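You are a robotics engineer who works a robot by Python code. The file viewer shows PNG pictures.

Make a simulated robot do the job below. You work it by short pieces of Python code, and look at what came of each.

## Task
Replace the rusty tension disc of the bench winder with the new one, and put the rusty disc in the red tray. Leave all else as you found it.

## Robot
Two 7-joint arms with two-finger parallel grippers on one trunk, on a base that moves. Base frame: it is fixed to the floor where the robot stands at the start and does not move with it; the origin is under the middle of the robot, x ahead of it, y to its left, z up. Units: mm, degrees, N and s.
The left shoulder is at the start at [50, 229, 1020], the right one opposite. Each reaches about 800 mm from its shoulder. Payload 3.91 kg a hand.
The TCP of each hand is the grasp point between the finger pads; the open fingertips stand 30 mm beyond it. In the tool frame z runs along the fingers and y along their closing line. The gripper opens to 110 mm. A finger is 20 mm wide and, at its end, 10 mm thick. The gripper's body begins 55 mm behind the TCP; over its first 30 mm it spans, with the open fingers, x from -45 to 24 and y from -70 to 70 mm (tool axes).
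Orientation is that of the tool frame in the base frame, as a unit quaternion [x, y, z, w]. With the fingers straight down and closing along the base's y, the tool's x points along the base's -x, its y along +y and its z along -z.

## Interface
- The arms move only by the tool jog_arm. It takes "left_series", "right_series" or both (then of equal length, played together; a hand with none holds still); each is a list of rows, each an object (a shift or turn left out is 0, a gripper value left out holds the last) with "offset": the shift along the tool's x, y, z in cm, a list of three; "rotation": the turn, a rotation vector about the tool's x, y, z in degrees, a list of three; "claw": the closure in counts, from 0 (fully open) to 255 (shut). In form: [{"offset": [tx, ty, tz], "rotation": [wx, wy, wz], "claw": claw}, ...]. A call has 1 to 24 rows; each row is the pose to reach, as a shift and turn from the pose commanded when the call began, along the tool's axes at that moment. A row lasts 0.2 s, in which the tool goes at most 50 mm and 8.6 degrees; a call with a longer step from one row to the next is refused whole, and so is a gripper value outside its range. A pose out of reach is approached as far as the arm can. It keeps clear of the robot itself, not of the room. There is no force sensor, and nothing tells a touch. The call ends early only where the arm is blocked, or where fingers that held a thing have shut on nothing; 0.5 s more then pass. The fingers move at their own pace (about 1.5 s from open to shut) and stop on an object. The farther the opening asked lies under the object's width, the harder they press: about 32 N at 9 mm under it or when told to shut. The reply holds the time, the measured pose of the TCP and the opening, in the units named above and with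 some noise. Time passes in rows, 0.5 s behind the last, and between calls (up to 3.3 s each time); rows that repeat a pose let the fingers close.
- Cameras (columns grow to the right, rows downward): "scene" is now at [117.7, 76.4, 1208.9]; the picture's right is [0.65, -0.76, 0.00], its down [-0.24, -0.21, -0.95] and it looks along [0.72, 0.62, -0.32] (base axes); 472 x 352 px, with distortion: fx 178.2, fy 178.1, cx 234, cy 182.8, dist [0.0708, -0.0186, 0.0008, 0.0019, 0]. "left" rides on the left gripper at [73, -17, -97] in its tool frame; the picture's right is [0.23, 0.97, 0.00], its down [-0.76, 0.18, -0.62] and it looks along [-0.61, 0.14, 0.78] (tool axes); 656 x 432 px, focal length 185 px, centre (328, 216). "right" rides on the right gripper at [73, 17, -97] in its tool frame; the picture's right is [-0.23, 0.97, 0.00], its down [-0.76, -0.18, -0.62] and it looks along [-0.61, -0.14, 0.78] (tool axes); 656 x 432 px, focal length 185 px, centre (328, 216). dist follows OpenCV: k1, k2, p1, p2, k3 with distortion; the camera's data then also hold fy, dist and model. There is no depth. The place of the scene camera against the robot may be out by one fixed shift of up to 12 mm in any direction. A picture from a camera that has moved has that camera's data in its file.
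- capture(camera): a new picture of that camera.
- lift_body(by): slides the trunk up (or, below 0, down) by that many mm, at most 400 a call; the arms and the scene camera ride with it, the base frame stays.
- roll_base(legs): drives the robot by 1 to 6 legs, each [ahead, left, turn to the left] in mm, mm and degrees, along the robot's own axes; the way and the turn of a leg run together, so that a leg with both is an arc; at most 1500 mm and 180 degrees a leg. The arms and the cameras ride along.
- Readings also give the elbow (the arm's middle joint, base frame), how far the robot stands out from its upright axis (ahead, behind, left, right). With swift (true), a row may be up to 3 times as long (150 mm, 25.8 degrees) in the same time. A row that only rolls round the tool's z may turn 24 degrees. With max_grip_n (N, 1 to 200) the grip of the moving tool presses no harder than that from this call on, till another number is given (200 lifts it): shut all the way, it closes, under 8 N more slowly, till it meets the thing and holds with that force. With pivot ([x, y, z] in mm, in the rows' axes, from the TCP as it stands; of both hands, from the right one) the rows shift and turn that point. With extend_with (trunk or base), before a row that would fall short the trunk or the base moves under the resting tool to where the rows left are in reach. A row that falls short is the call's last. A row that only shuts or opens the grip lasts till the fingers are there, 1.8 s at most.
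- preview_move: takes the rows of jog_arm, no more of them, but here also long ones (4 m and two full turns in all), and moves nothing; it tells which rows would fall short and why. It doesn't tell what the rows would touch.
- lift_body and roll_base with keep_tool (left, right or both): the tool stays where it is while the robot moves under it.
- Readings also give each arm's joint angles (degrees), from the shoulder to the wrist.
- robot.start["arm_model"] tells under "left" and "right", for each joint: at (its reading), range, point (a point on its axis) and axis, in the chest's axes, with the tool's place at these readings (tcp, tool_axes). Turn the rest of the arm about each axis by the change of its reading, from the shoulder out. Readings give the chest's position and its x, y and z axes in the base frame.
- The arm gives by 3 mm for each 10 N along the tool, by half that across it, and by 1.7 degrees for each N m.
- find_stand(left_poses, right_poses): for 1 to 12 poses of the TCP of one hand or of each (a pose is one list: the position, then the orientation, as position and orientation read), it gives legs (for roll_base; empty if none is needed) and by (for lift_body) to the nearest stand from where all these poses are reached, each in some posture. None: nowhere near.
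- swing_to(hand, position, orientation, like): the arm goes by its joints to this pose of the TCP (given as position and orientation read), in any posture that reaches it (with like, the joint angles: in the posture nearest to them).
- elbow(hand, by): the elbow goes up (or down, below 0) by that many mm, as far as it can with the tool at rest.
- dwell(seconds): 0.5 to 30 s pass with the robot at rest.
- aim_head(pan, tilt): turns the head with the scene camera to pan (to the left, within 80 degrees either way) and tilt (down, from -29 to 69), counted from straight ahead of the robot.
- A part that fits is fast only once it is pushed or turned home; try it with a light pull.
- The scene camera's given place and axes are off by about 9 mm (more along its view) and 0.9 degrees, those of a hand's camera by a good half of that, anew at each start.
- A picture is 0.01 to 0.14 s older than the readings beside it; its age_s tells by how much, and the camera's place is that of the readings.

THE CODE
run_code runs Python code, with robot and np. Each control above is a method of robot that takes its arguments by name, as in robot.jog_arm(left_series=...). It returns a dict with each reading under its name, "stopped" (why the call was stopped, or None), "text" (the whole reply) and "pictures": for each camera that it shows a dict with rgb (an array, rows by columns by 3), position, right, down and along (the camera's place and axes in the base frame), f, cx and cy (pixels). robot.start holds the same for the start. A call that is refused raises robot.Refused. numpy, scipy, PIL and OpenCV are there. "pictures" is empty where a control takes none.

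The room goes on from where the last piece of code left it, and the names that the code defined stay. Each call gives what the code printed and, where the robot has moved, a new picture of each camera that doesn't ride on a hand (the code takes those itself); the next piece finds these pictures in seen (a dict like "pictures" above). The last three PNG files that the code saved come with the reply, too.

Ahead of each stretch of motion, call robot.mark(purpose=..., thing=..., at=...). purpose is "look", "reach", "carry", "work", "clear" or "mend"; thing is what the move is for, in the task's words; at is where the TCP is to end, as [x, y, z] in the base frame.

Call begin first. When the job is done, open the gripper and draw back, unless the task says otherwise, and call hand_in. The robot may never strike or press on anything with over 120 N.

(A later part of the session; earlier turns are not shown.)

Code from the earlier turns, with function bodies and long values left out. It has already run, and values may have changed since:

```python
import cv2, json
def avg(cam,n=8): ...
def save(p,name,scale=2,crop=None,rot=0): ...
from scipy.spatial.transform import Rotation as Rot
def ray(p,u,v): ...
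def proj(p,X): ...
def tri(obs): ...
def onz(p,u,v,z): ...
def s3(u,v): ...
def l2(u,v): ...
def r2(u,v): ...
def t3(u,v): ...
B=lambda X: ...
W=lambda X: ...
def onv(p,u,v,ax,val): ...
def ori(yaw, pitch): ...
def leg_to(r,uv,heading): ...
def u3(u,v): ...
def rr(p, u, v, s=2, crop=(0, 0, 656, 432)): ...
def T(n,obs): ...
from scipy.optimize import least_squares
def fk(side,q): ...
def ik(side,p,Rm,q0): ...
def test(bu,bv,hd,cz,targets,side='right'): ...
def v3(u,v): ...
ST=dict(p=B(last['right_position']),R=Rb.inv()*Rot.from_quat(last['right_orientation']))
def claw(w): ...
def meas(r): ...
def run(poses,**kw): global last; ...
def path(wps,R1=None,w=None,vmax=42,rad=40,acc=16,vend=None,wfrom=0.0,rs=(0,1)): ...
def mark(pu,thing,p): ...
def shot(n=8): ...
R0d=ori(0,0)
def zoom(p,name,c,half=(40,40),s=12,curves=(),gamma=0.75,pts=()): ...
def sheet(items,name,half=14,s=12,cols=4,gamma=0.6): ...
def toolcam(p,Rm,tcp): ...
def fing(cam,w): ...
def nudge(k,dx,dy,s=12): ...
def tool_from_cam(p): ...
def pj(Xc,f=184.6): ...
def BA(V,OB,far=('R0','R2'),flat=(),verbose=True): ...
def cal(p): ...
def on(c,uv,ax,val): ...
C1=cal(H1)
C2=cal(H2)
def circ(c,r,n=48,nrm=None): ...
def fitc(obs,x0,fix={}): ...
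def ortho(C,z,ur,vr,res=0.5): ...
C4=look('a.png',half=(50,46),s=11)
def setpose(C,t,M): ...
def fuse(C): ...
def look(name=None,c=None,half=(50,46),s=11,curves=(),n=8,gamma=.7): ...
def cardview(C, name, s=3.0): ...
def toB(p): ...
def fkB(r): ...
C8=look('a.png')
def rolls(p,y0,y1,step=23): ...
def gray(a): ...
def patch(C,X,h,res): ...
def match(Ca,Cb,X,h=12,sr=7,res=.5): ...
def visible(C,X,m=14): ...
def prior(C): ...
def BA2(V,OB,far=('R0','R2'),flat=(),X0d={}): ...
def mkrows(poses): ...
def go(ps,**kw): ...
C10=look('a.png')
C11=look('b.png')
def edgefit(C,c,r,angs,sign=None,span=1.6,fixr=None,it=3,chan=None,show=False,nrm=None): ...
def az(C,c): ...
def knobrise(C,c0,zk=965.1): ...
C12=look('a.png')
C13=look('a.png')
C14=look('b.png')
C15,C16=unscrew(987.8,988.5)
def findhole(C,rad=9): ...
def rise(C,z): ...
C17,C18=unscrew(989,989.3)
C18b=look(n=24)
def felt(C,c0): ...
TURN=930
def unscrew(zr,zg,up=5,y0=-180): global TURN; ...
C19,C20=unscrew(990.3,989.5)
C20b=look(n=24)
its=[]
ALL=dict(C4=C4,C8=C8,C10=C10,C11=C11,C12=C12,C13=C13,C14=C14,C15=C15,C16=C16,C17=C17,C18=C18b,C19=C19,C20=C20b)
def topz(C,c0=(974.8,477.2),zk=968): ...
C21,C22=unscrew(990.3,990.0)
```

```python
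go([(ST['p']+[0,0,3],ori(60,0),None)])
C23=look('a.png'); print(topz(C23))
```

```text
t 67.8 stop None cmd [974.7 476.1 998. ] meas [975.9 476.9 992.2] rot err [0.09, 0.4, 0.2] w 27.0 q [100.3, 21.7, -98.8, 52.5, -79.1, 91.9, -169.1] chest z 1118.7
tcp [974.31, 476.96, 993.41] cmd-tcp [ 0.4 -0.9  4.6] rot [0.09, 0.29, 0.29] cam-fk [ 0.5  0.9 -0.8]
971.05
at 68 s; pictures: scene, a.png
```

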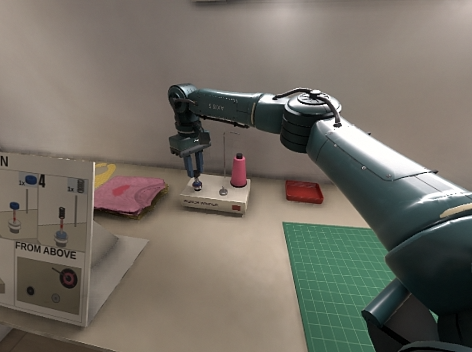

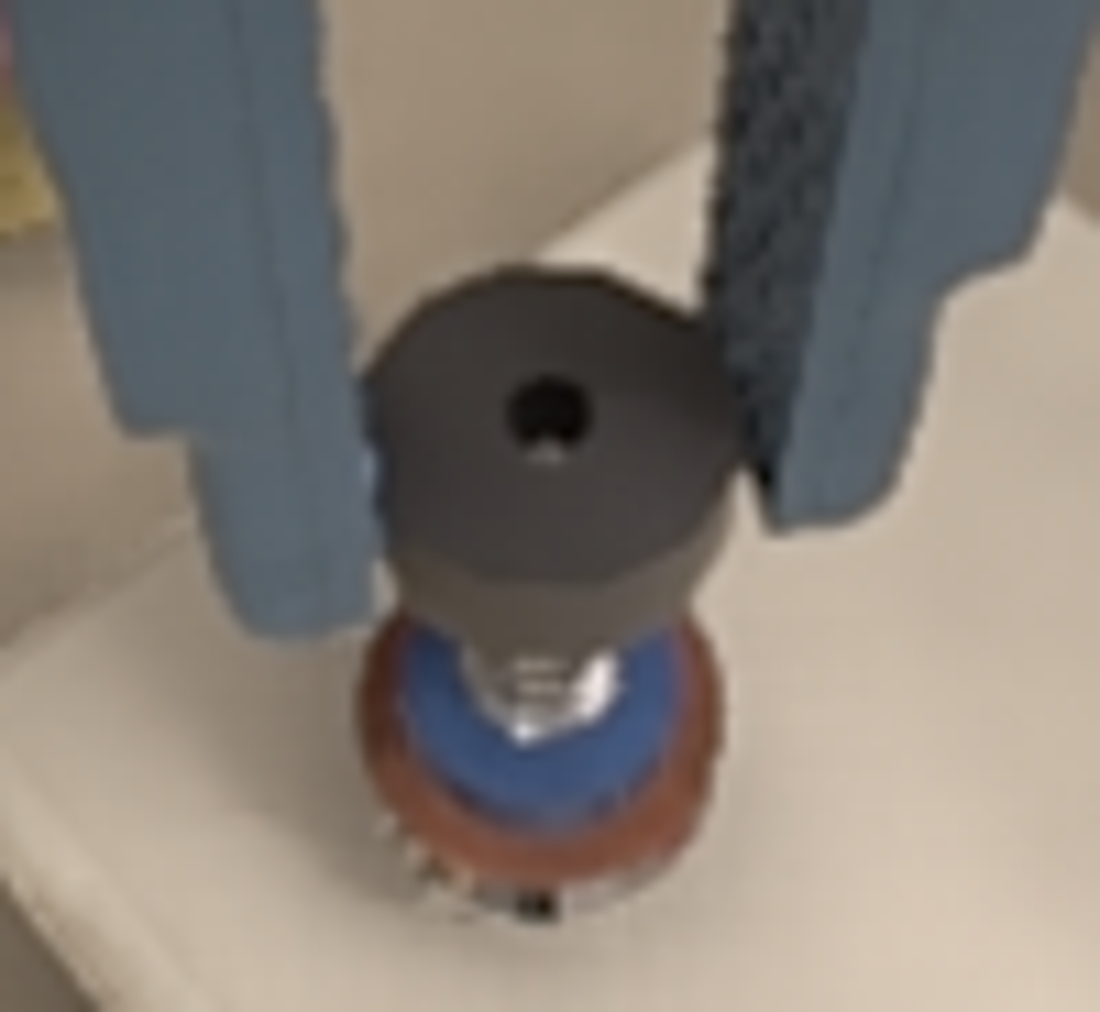

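```python
C24,C25=unscrew(992.5,991.0,up=6)
print(topz(C24),topz(C25))
```

```text
t 72.0 stop None cmd [974.7 476.1 991. ] meas [975.4 476.3 990.9] rot err [0.36, 0.06, 0.37] w 27.1 q [105.3, 20.6, -111.1, 52.7, -68.9, 86.3, 69.4] chest z 1119.8
tcp [975.37, 477.04, 991.36] cmd-tcp [-0.7 -0.9 -0.4] rot [0.48, 0.13, 0.37] cam-fk [ 0.9  0.2 -0.1]
t 75.0 stop None cmd [974.7 476.1 997. ] meas [975.6 474.7 998.4] rot err [-0.07, -0.15, 0.2] w 27.0 q [100.4, 21.6, -98.1, 52.2, -79.9, 92.6, -169.1] chest z 1120.2
tcp [974.92, 475.94, 998.36] cmd-tcp [-0.2  0.2 -1.4] rot [-0.09, -0.08, 0.18] cam-fk [-1.7 -0.4  1.1]
1650 [975.72, 476.93, 990.92] cam 990.8
1650 [976.06, 476.09, 997.48] cam 998.5
969.75 978.79
at 75 s; pictures: scene, a.png, b.png
```

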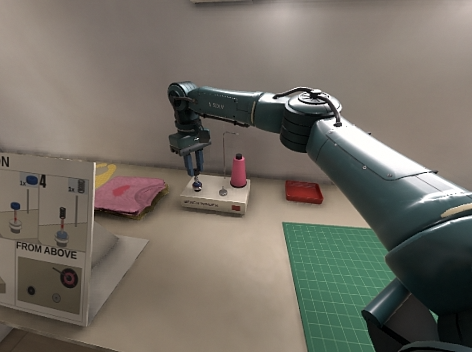

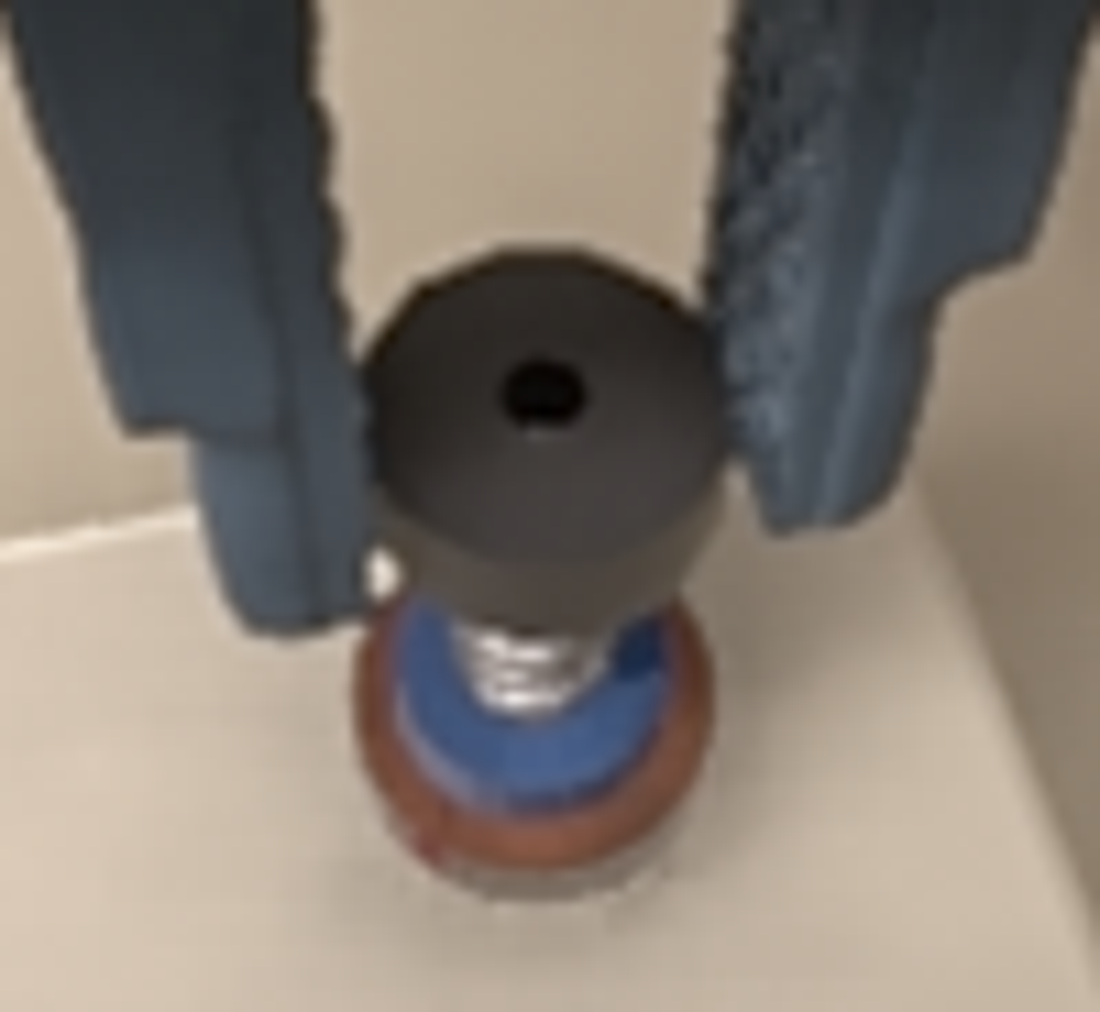

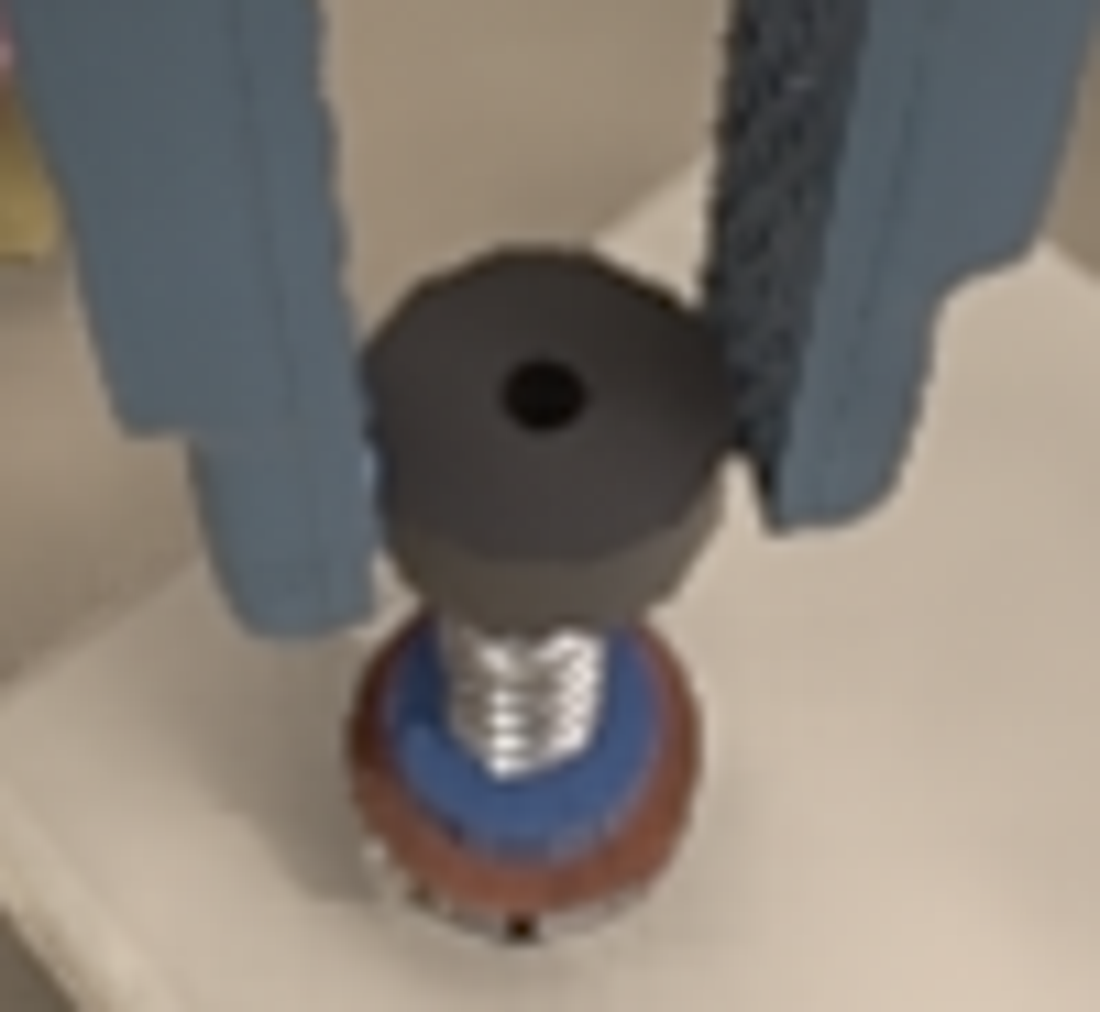

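```python
NUT=np.array([895.,55.,885.0])
mark('carry','the thumb nut of the bench winder',NUT)
ps=path([(974.7,476.1,1015),(895,410,1005),(895,55,935),NUT],R0d,rad=[18,70,45],vend=7,rs=(0.05,.85))
print(len(ps)); go(ps)
C26=look('a.png'); save(C26,'b.png',2,rot=180)
```

```text
17
t 78.7 stop None cmd [895.  55. 885.] meas [895.1  54.9 890.8] rot err [-0.15, -0.21, 0.14] w 27.0 q [103.0, 106.5, -108.6, 123.8, -96.7, 86.9, -121.1] chest z 1119.3
tcp [895.88, 54.92, 890.49] cmd-tcp [-0.9  0.1 -5.5] rot [-0.1, -0.23, 0.11] cam-fk [-1.4  0.2  0.5]
at 79 s; pictures: scene, a.png, b.png
```

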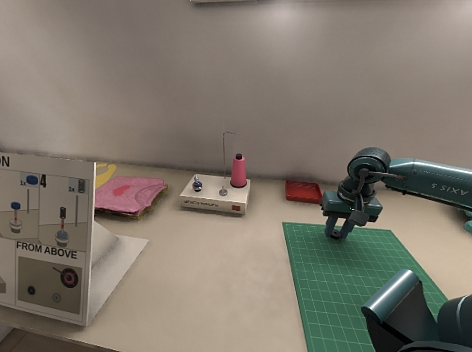

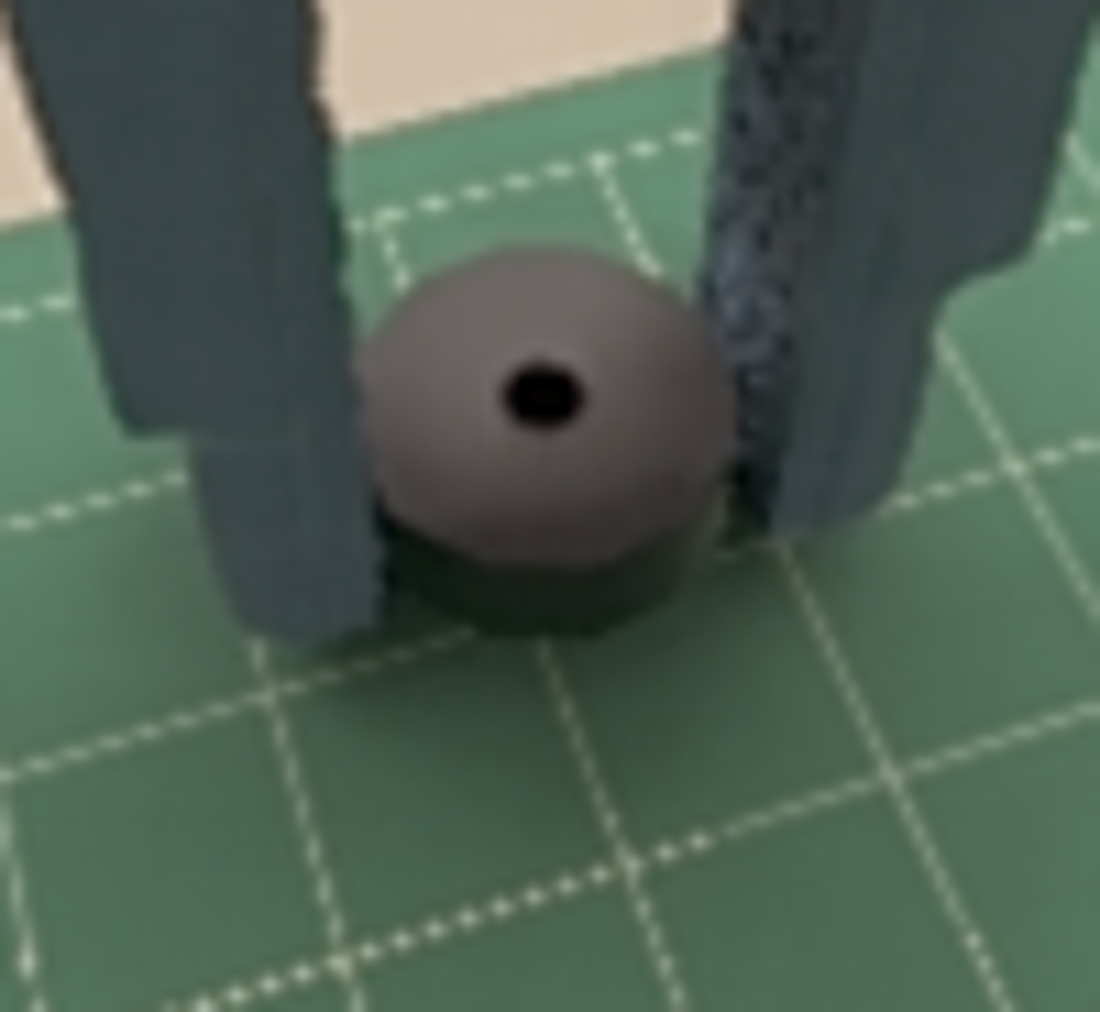

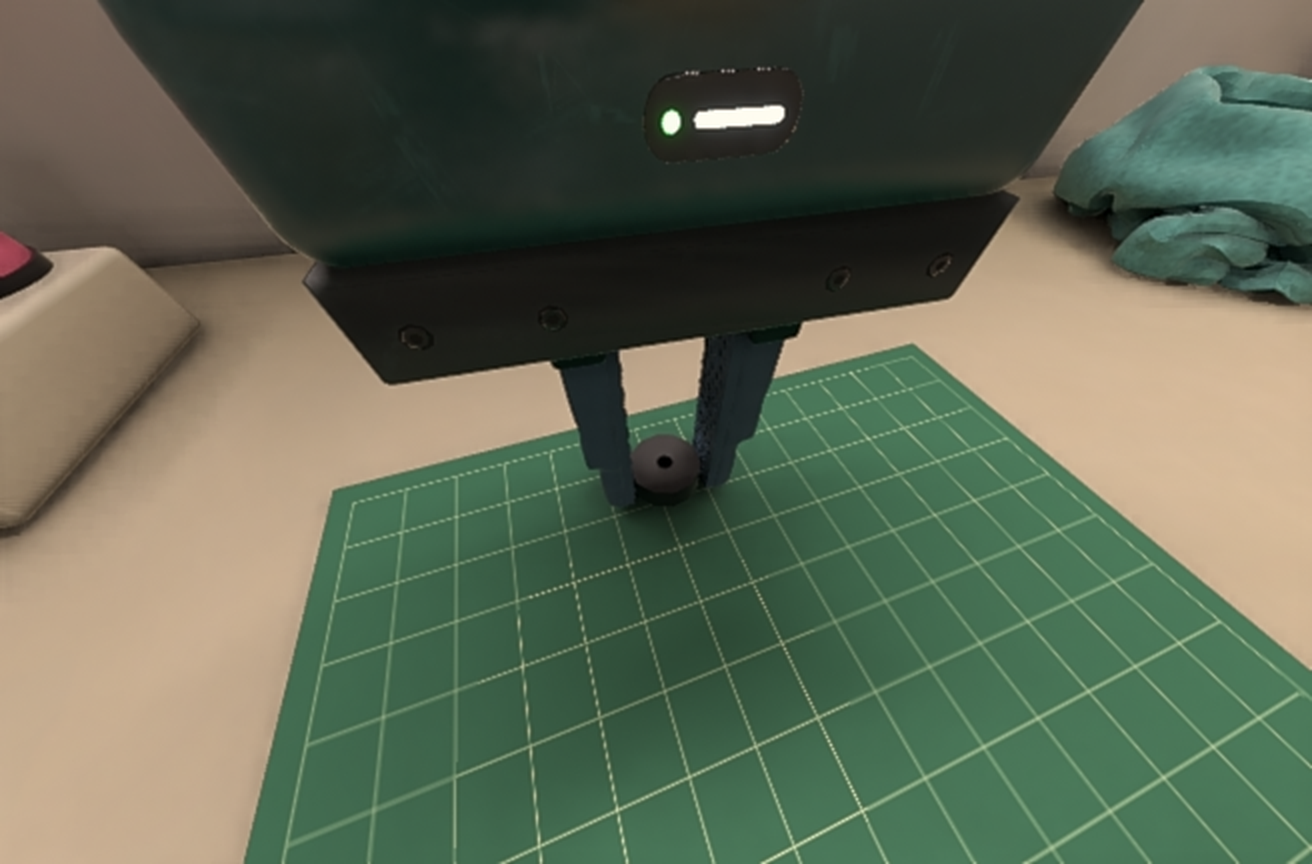

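```python
a=on(C26,rr(C26,333,491),2,853.1); b=on(C26,rr(C26,913,343),2,853.1); print(a,b,np.linalg.norm(a-b))
a=on(C26,rr(C26,353,502),2,853.1); b=on(C26,rr(C26,912,356),2,853.1); print(a,b,np.linalg.norm(a-b))
GO=a.copy(); ge=(b-a)/np.linalg.norm(b-a); gf=np.array([ge[1],-ge[0],0]); gf*=-np.sign(gf[0]); gs=np.linalg.norm(a-b)/14
def gridobs(C,z=853.1,excl=()):
    out={}
    for i in range(1,14):
        for j in range(1,14):
            X=GO+ge*gs*i+gf*gs*j
            if not visible(C,X,8) or any(np.linalg.norm(X[:2]-e[:2])<35 for e in excl): continue
            if np.linalg.norm(X-C['position'])>420: continue
            t=np.arange(-8,8.01,.25); A_,B_=np.meshgrid(t,t); Q=X+A_[...,None]*ge+B_[...,None]*gf
            uv=proj(C,Q.reshape(-1,3)).reshape(len(t),len(t),2).astype('f4')
            if uv.min()<1 or uv[...,0].max()>654 or uv[...,1].max()>430: continue
            g=cv2.remap(np.asarray(C['rgb'],'f4')[...,0],uv[...,0],uv[...,1],cv2.INTER_LINEAR)
            from scipy.ndimage import gaussian_filter1d
            r_=[]
            for ax in (0,1):
                s_=g.mean(ax); s_=gaussian_filter1d(s_,3)-gaussian_filter1d(s_,9); k=s_[10:-10].argmax()+10
                if s_[k]<1.0: break
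                r_.append(t[k]+.25*.5*(s_[k-1]-s_[k+1])/(s_[k-1]-2*s_[k]+s_[k+1]))
            if len(r_)==2: out[i,j]=proj(C,X+r_[0]*ge+r_[1]*gf)[0]
    return out
def gridpose(C,excl=()):
    ob=gridobs(C,excl=excl); ij=np.array(list(ob)); uv=np.array(list(ob.values()))
    X=GO+ge*(gs*7+20*(ij[:,:1]-7))+gf*(gs*2+20*(ij[:,1:]-2))
    def f(x): return (proj(setpose(dict(cx=327.5,cy=215.5),C['tcp']+x[:3],Rot.from_rotvec(x[3:])*C['R']),X)-uv).ravel()
    s=least_squares(f,np.zeros(6),x_scale=[1,1,1,.01,.01,.01],loss='soft_l1',f_scale=.2)
    print(len(uv),'tcp by grid',np.round(C['tcp']+s.x[:3],2).tolist(),'d',s.x[:3],np.round(np.degrees(s.x[3:]),2).tolist(),'med px',np.median(np.abs(s.fun)))
    return C['tcp']+s.x[:3],Rot.from_rotvec(s.x[3:])*C['R']
gridpose(C26); gridpose(C1); gridpose(C2);
```

```text
[924.4 191.9 853.1] [ 953.9 -107.1  853.1] 300.42881119504113
[916.9 182.2 853.1] [944.  -99.2 853.1] 282.69069526169824
64 tcp by grid [896.6, 54.4, 889.59] d [ 0.7 -0.5 -0.9] [0.03, 0.09, 0.03] med px 0.07038014443493523
Traceback (most recent call last):
  File "code46", line 31, in <module>
    gridpose(C26); gridpose(C1); gridpose(C2);
                   ~~~~~~~~^^^^
  File "code46", line 26, in gridpose
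    X=GO+ge*(gs*7+20*(ij[:,:1]-7))+gf*(gs*2+20*(ij[:,1:]-2))
                      ~~^^^^^^
IndexError: too many indices for array: array is 1-dimensional, but 2 were indexed
at 79 s; pictures: none, as the robot has not moved
```

```python
NUT=np.array([895.,55.,889.8])
mark('clear','the thumb nut of the bench winder',(895,55,930))
go([(NUT,R0d,None),(NUT,R0d,None),(NUT,R0d,38)])
C27=look('a.png')
mark('reach','the spring of the bench winder',(925,472,1003))
ps=path([(895,55,935),(885,380,1003),(925,472,1003)],R0d,w=30,wfrom=.2,rad=[30,80])
go(ps)
C28=look('b.png',c=(974.8,477.2,935),half=(30,36),s=15); save(C28,'c.png',2,rot=180)
```

```text
t 79.5 stop None cmd [895.   55.  889.8] meas [896.5  53.8 891.3] rot err [-0.24, -0.08, 0.14] w 37.9 q [102.9, 106.5, -108.2, 123.8, -96.3, 87.3, -121.2] chest z 1120.3
tcp [895.38, 54.57, 891.36] cmd-tcp [-0.4  0.4 -1.6] rot [-0.11, 0.06, 0.18] cam-fk [-1.5  0.  -1.4]
t 82.7 stop None cmd [ 925.  472. 1003.] meas [ 927.6  468.5 1001.6] rot err [-0.11, 0.02, 0.14] w 29.9 q [103.5, 26.0, -100.0, 67.9, -77.3, 91.0, -98.3] chest z 1120.4
tcp [927.0, 469.08, 1003.14] cmd-tcp [-2.   2.9 -0.1] rot [-0.09, 0.06, 0.16] cam-fk [-1.3  0.5  0.5]
at 83 s; pictures: scene, a.png, b.png, c.png
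```

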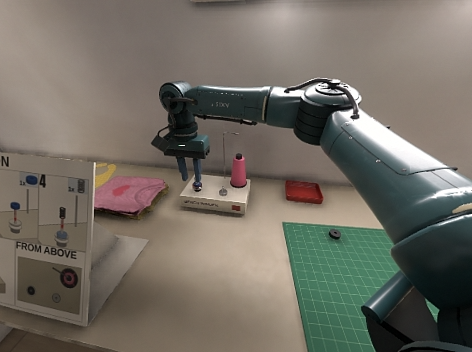

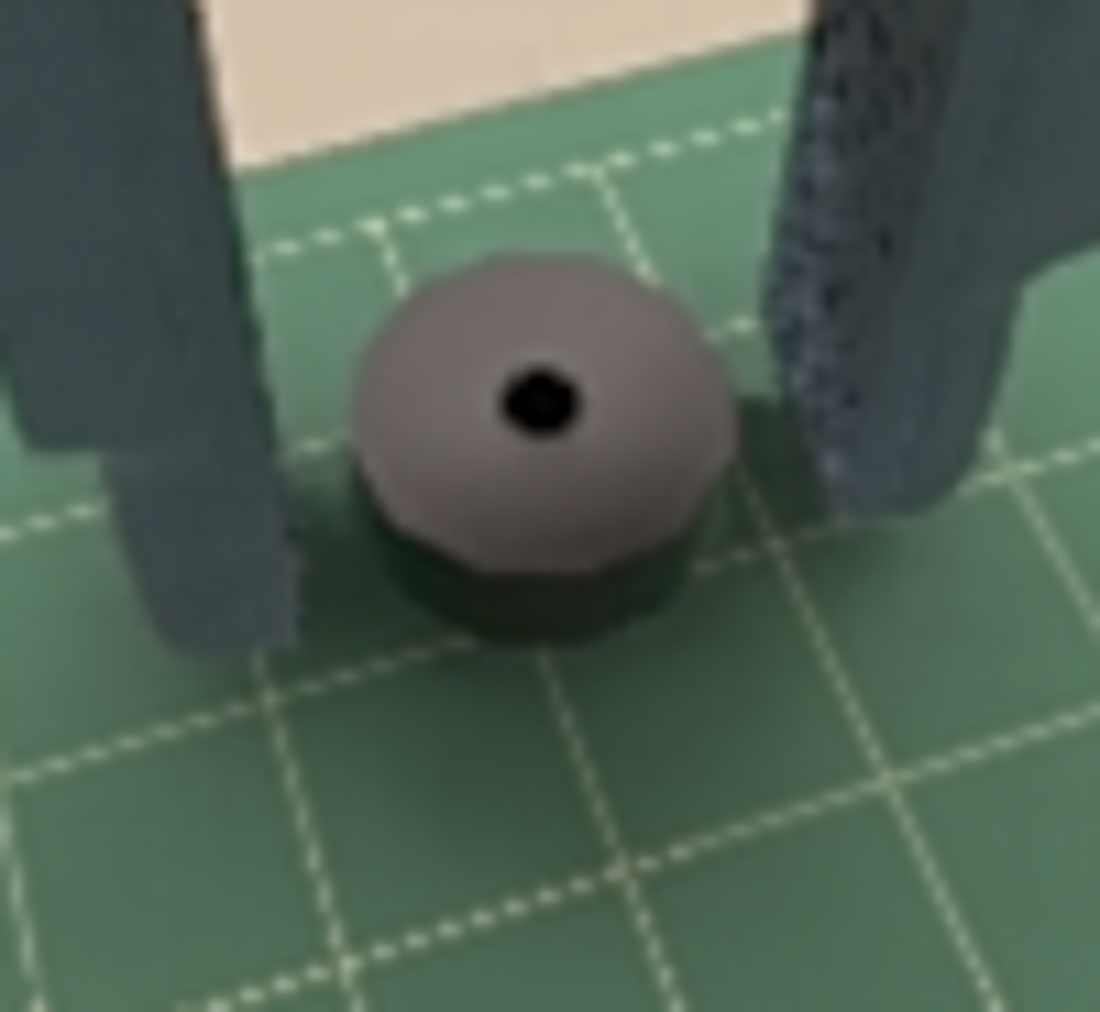

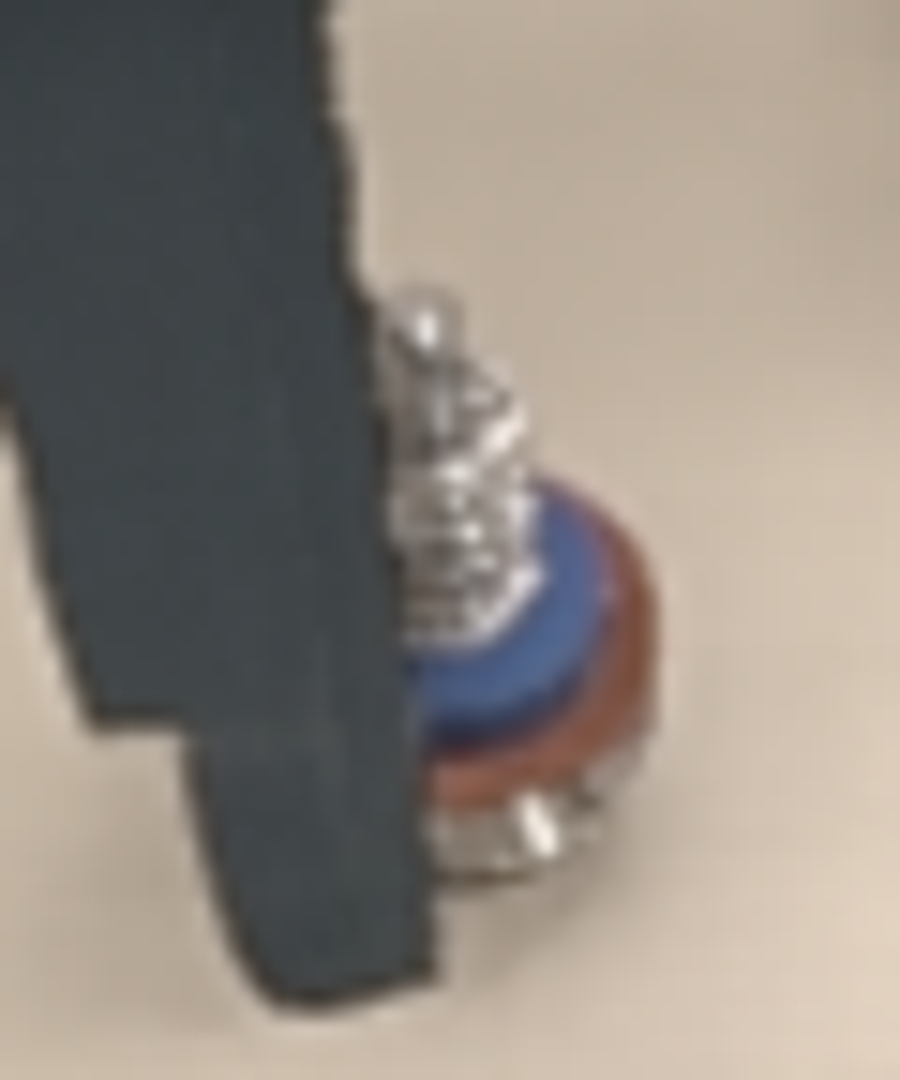

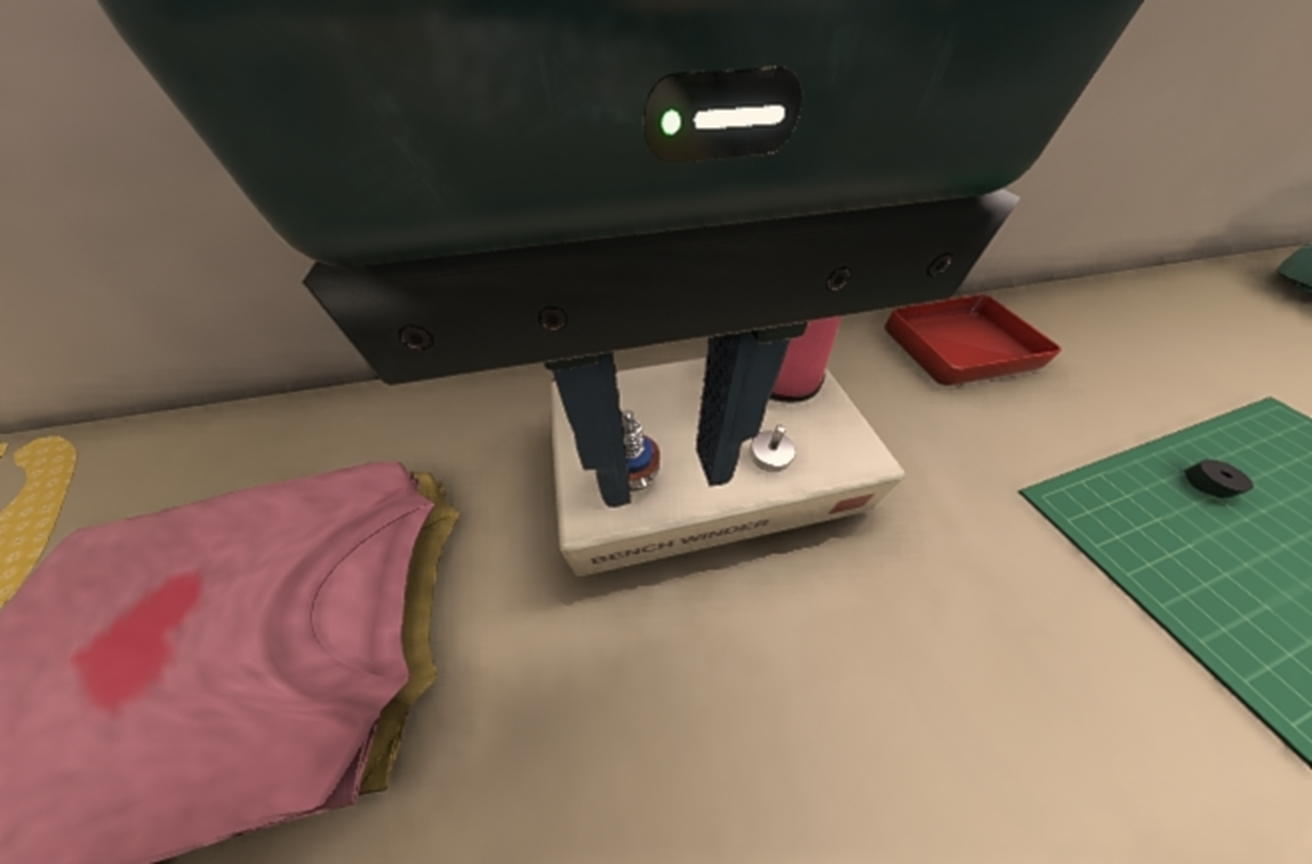

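```python
z=C28['z']
print('tip',on(C28,z(423,310),0,974.8),'spring top',on(C28,z(440,415),0,974.8),'spring bottom front',on(C28,z(455,648),0,974.8-7),'felt top front',on(C28,z(470,712),0,974.8-11.7),'felt low front',on(C28,z(470,752),0,974.8-11.7),'disc front',on(C28,z(475,812),0,974.8-16.3),'lower disc front',on(C28,z(480,872),0,974.8-16.3))
zoom(C28,'b.png',proj(C28,(895,55,862))[0],(30,20),16,gamma=.5)
go(path([(972,477,1003),(974.6,477.6,995)],rad=14,acc=12))
C29=look('a.png',c=(974.8,477.2,940),half=(34,36),s=15)
```

```text
tip [974.8 476.6 959.9] spring top [974.8 476.2 948.3] spring bottom front [967.8 477.5 929.2] felt top front [963.1 477.3 927.3] felt low front [963.1 477.6 921.8] disc front [958.5 478.2 920.6] lower disc front [958.5 478.3 911.5]
t 84.1 stop None cmd [974.6 477.6 995. ] meas [976.5 477.  996. ] rot err [-0.11, 0.02, 0.14] w 29.9 q [101.0, 21.1, -100.1, 51.5, -78.2, 91.6, -109.6] chest z 1120.4
tcp [976.03, 478.31, 996.4] cmd-tcp [-1.4 -0.7 -1.4] rot [0.04, 0.02, 0.17] cam-fk [-0.1  1.6  0.8]
at 84 s; pictures: scene, b.png, a.png
```

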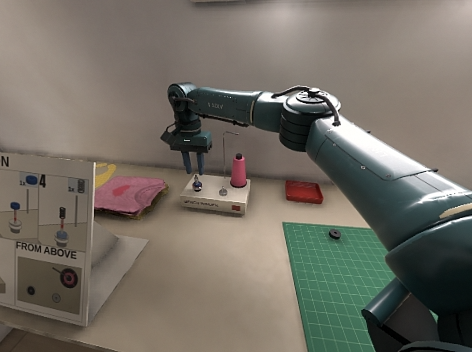

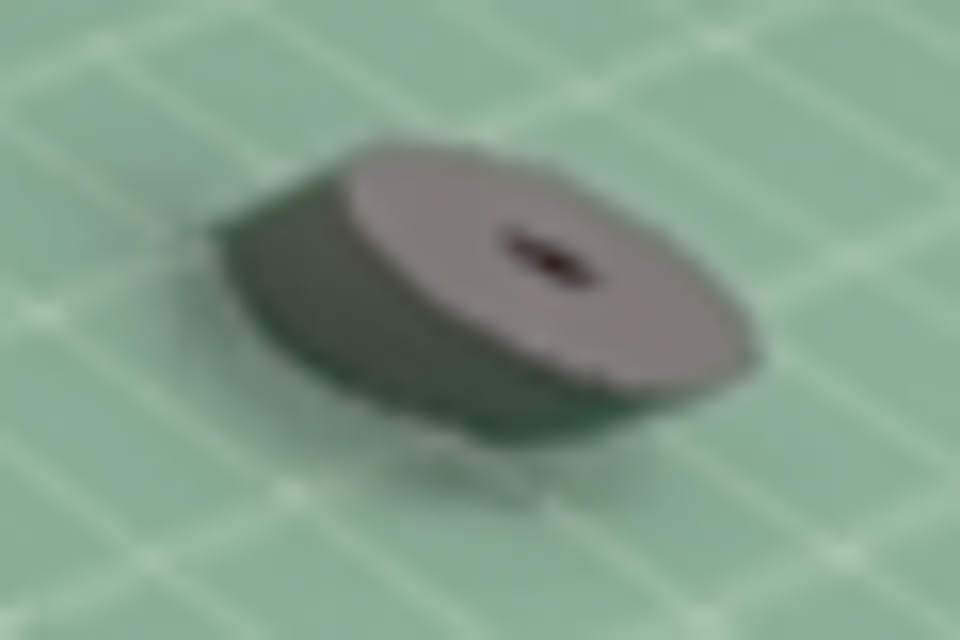

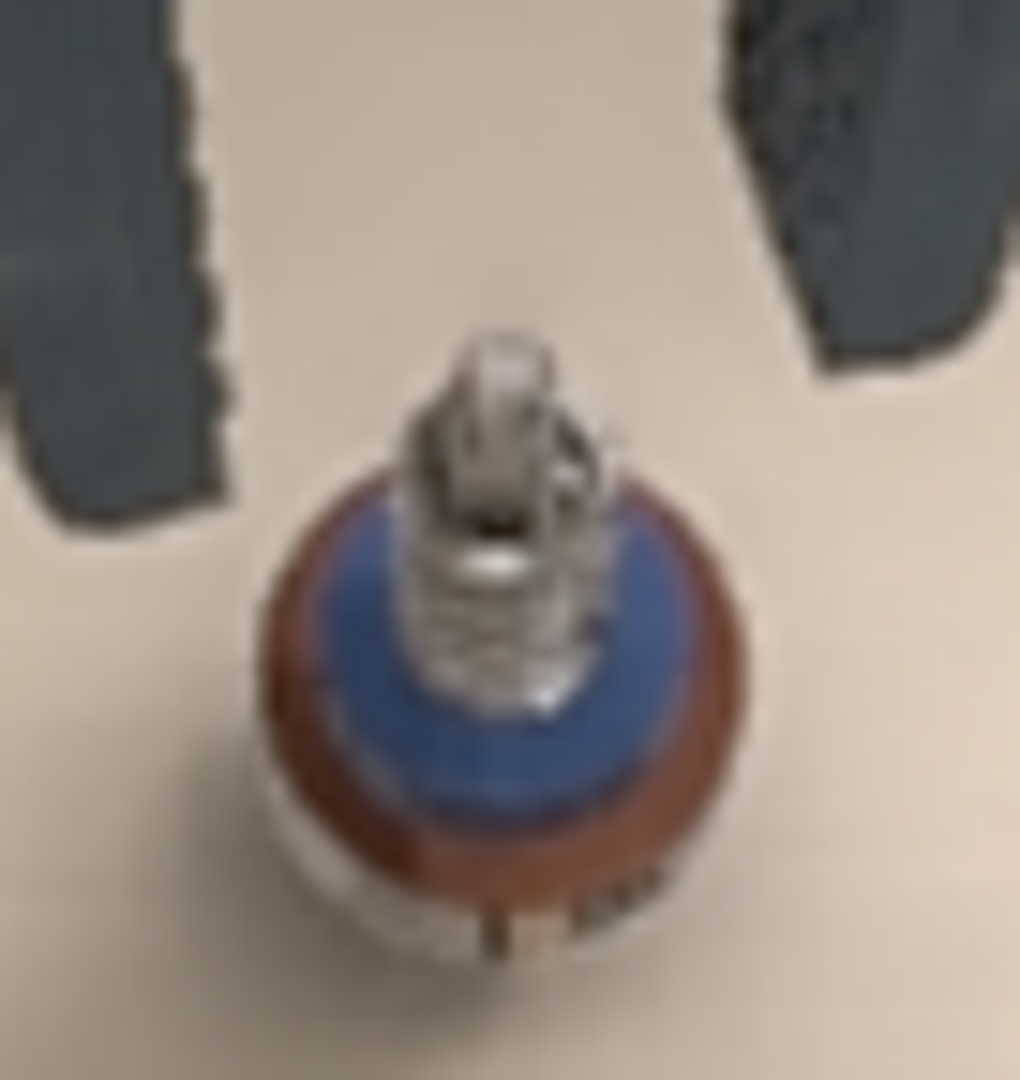

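```python
z=C29['z']
print('tip',on(C29,z(506,372),2,960),tri([(C29,*z(506,372)[1:]),(C28,*C28['z'](423,310)[1:])]))
print('post w',on(C29,z(460,375),2,960),on(C29,z(552,375),2,960))
print('spring top',fitc([(C29,z,[(395,475),(415,420),(445,392),(575,400),(612,450),(615,500),(575,555),(500,582),(420,545)])],(975,477,949,7),{2:949}))
print('spring bot',fitc([(C29,z,[(398,620),(420,680),(490,716),(555,712),(600,655)])],(975,477,927.5,7),{2:927.5}))
print('felt top',fitc([(C29,z,[(320,620),(340,545),(385,492),(640,500),(680,555),(692,630),(660,725),(590,785),(500,803),(410,778),(340,710)])],(975,477,927.5,12),{2:927.5}))
def discfit(C,c0=(974.8,477.2),rng=108): return edgefit(C,np.r_[c0,921.7],16.4,az(C,np.r_[c0,0])+np.arange(-rng,rng+1,3),chan=[-1,1.3,0],span=2.0)
print(discfit(C29,rng=140))
```

```text
tip [974.5 477.7 960. ] (array([975. , 477.1, 959.4]), [0.5, 0.5])
post w [974.9 480.3 960. ] [973.7 475.3 960. ]
spring top ([973.8, 477.79, 949.0, 6.6], 0.1)
spring bot ([974.63, 477.4, 927.5, 6.8], 0.15)
felt top ([974.67, 477.16, 927.5, 12.29], 0.14)
[974.3 477.4 921.7  16.5   0.2]
at 84 s; pictures: none, as the robot has not moved
```

```python
mark('reach','the spring of the bench winder',(974.7,477.3,965))
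go(path([(973.5,476.6,985),(973.5,476.6,964.5)],w=24,rad=8,acc=9))
C30=look('a.png',half=(40,40),s=13); print(discfit(C30,rng=60))
d=np.array([974.7,477.3])-C30['tcp'][:2]; print(d)
if np.abs(d).max()<2:
    p=ST['p']+np.r_[d*.7,0]
    go([(p,R0d,None),(p,R0d,0)],max_grip_n=10)
    C31=look('b.png',half=(40,40),s=13)
```

```text
t 85.4 stop None cmd [973.5 476.6 964.5] meas [974.4 475.5 966.2] rot err [-0.11, 0.02, 0.14] w 23.8 q [98.4, 22.1, -100.6, 53.6, -79.3, 88.7, -108.4] chest z 1120.4
tcp [974.8, 476.46, 966.63] cmd-tcp [-1.3  0.1 -2.1] rot [-0.02, 0.04, 0.02] cam-fk [-0.2  0.6  0.3]
[974.1 476.5 921.7  16.1   0. ]
[-0.1  0.8]
t 86.9 stop None cmd [973.4 477.2 964.5] meas [974.7 476.9 965.4] rot err [-0.11, 0.02, 0.14] w 13.2 q [98.4, 21.9, -100.6, 53.4, -79.3, 88.7, -108.5] chest z 1120.4
tcp [974.37, 477.55, 966.66] cmd-tcp [-0.9 -0.4 -2.2] rot [0.04, 0.03, 0.1] cam-fk [-0.8  0.6  0.1]
at 87 s; pictures: scene, a.png, b.png
```

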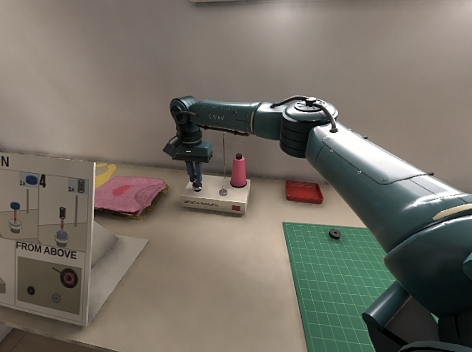

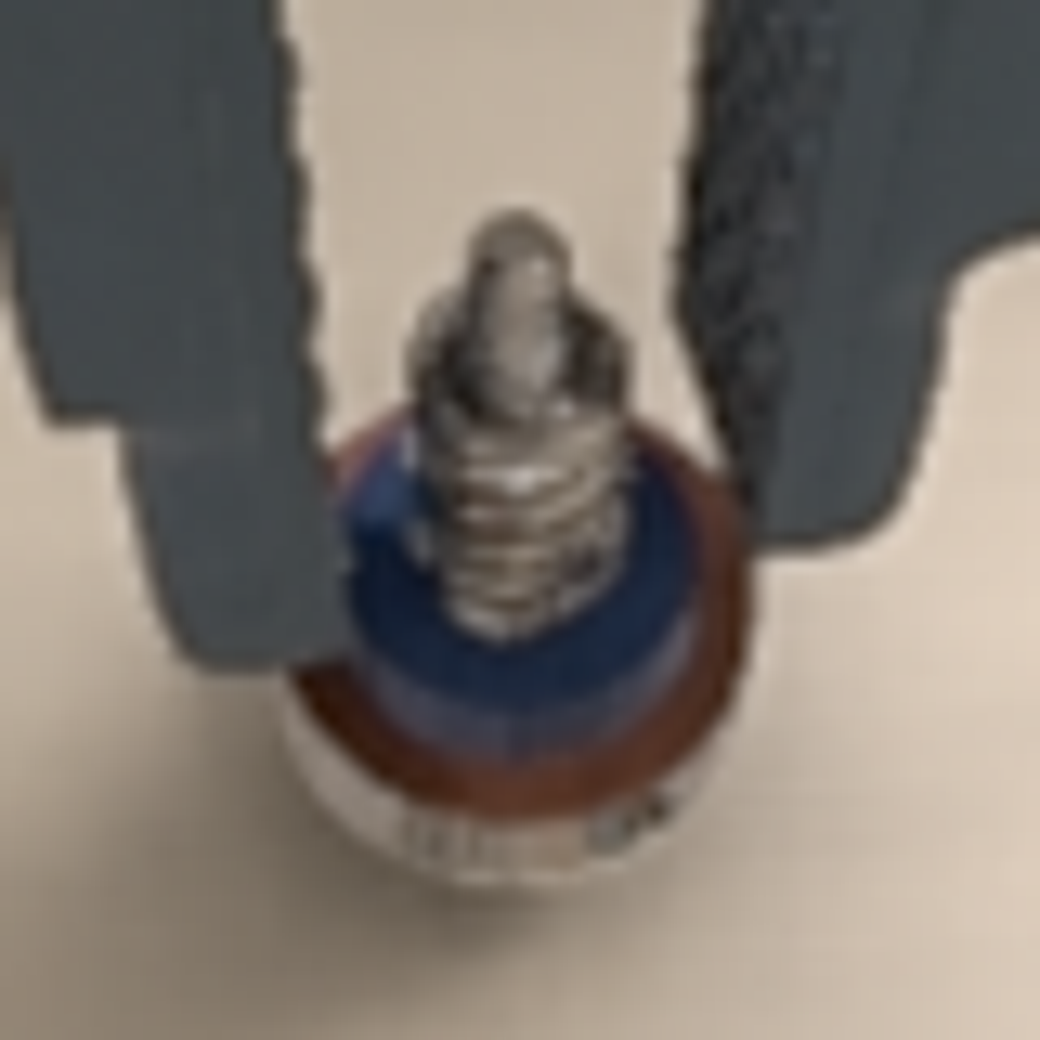

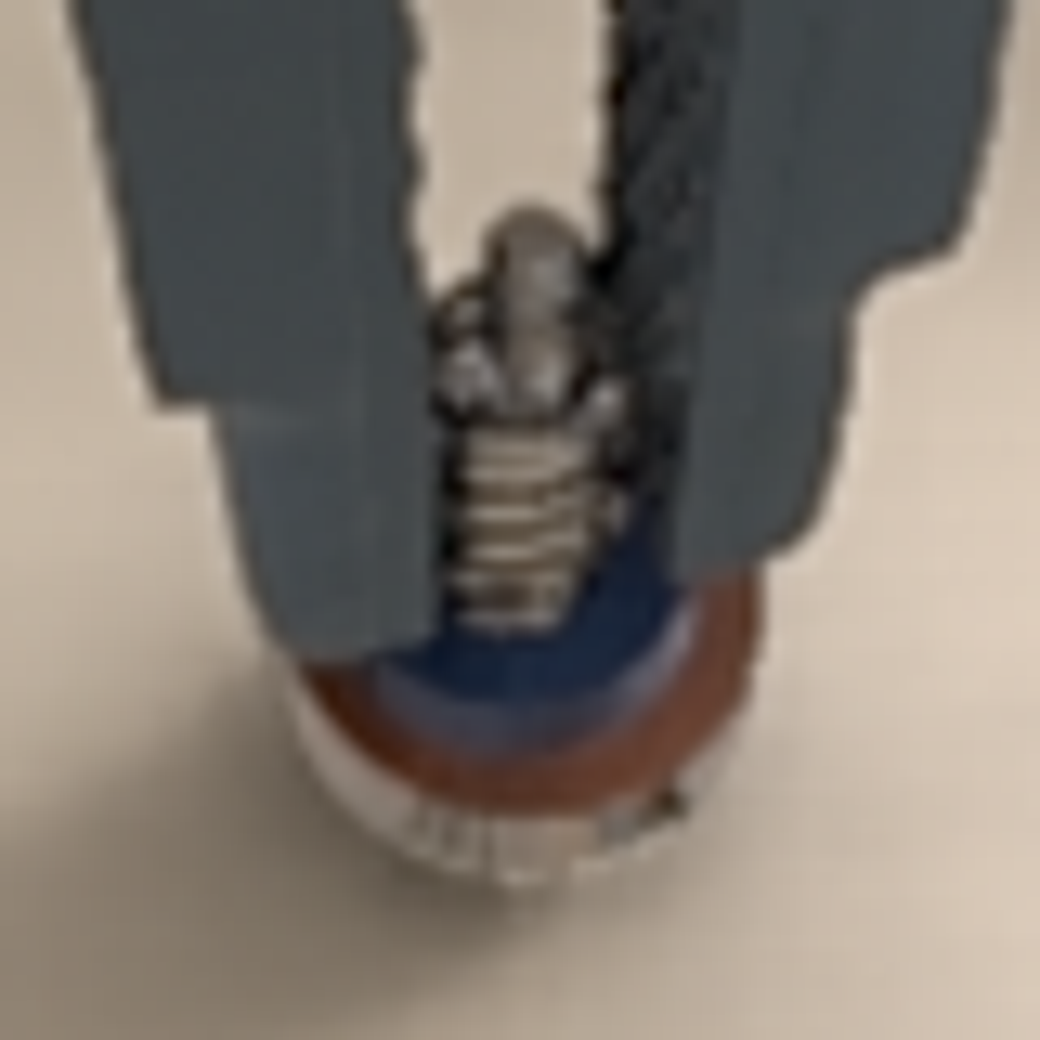

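```python
z=C30['z']; print('felt top front',on(C30,z(520,708),0,974.7-12.0),'felt bottom front',on(C30,z(520,762),0,974.7-12.0),'disc',on(C30,z(515,820),0,974.7-16.1))
mark('carry','the spring of the bench winder',(890,108,891))
ps=path([(974.0,477.3,1022),(895,410,1015),(890,108,940),(890,108,897)],R0d,rad=[16,70,35],vend=7,acc=9)
print(len(ps),[np.round(a[0],1).tolist() for a in ps[:5]]); go(ps)
C32=look('a.png',half=(40,40),s=13); gridpose(C32,excl=[NUT,ST['p']]);
```

```text
felt top front [962.7 479.1 929.1] felt bottom front [962.7 479.  921.2] disc [958.6 480.3 922. ]
17 [[973.5, 477.2, 970.0], [973.6, 477.2, 984.2], [973.8, 477.2, 1007.2], [956.1, 462.0, 1020.4], [926.2, 435.7, 1017.5]]
t 91.4 stop None cmd [890. 108. 897.] meas [891.4 108.2 896.5] rot err [-0.11, 0.02, 0.14] w 13.2 q [101.1, 96.8, -107.1, 125.2, -94.6, 85.7, -110.5] chest z 1120.3
tcp [889.96, 109.68, 897.14] cmd-tcp [ 0.  -1.7 -0.1] rot [0.03, -0.02, 0.2] cam-fk [-0.5  0.1 -1. ]
69 tcp by grid [891.48, 108.47, 896.19] d [ 1.5 -1.2 -0.9] [0.06, 0.05, -0.13] med px 0.08802179787778641
at 91 s; pictures: scene, a.png
```

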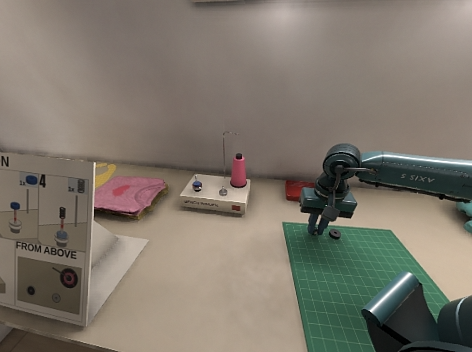

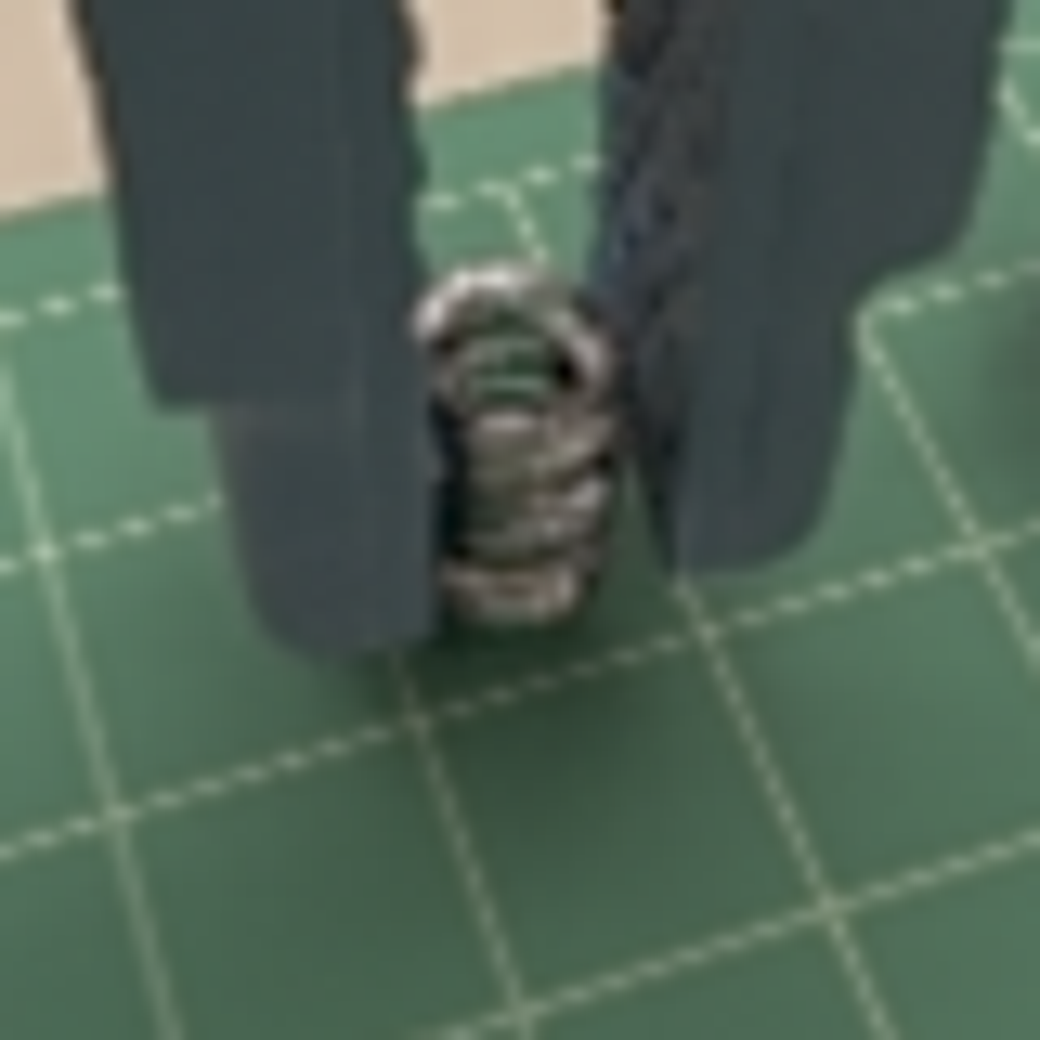

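```python
SPR=np.array([890,108,889.8])
go(path([SPR],acc=3))
C33=look('a.png',half=(40,40),s=13); gridpose(C33,excl=[NUT,ST['p']]);
```

```text
t 92.4 stop None cmd [890.  108.  889.8] meas [889.6 107.4 891.3] rot err [-0.13, -0.1, 0.14] w 13.2 q [100.3, 96.8, -107.6, 125.0, -95.3, 84.6, -110.6] chest z 1120.4
tcp [890.04, 108.64, 891.16] cmd-tcp [-0.  -0.6 -1.4] rot [0.02, -0.06, 0.15] cam-fk [-0.9 -0.1 -1. ]
68 tcp by grid [891.4, 107.82, 890.15] d [ 1.4 -0.8 -1. ] [0.07, 0.04, -0.09] med px 0.08020777008316315
at 92 s; pictures: scene, a.png
```

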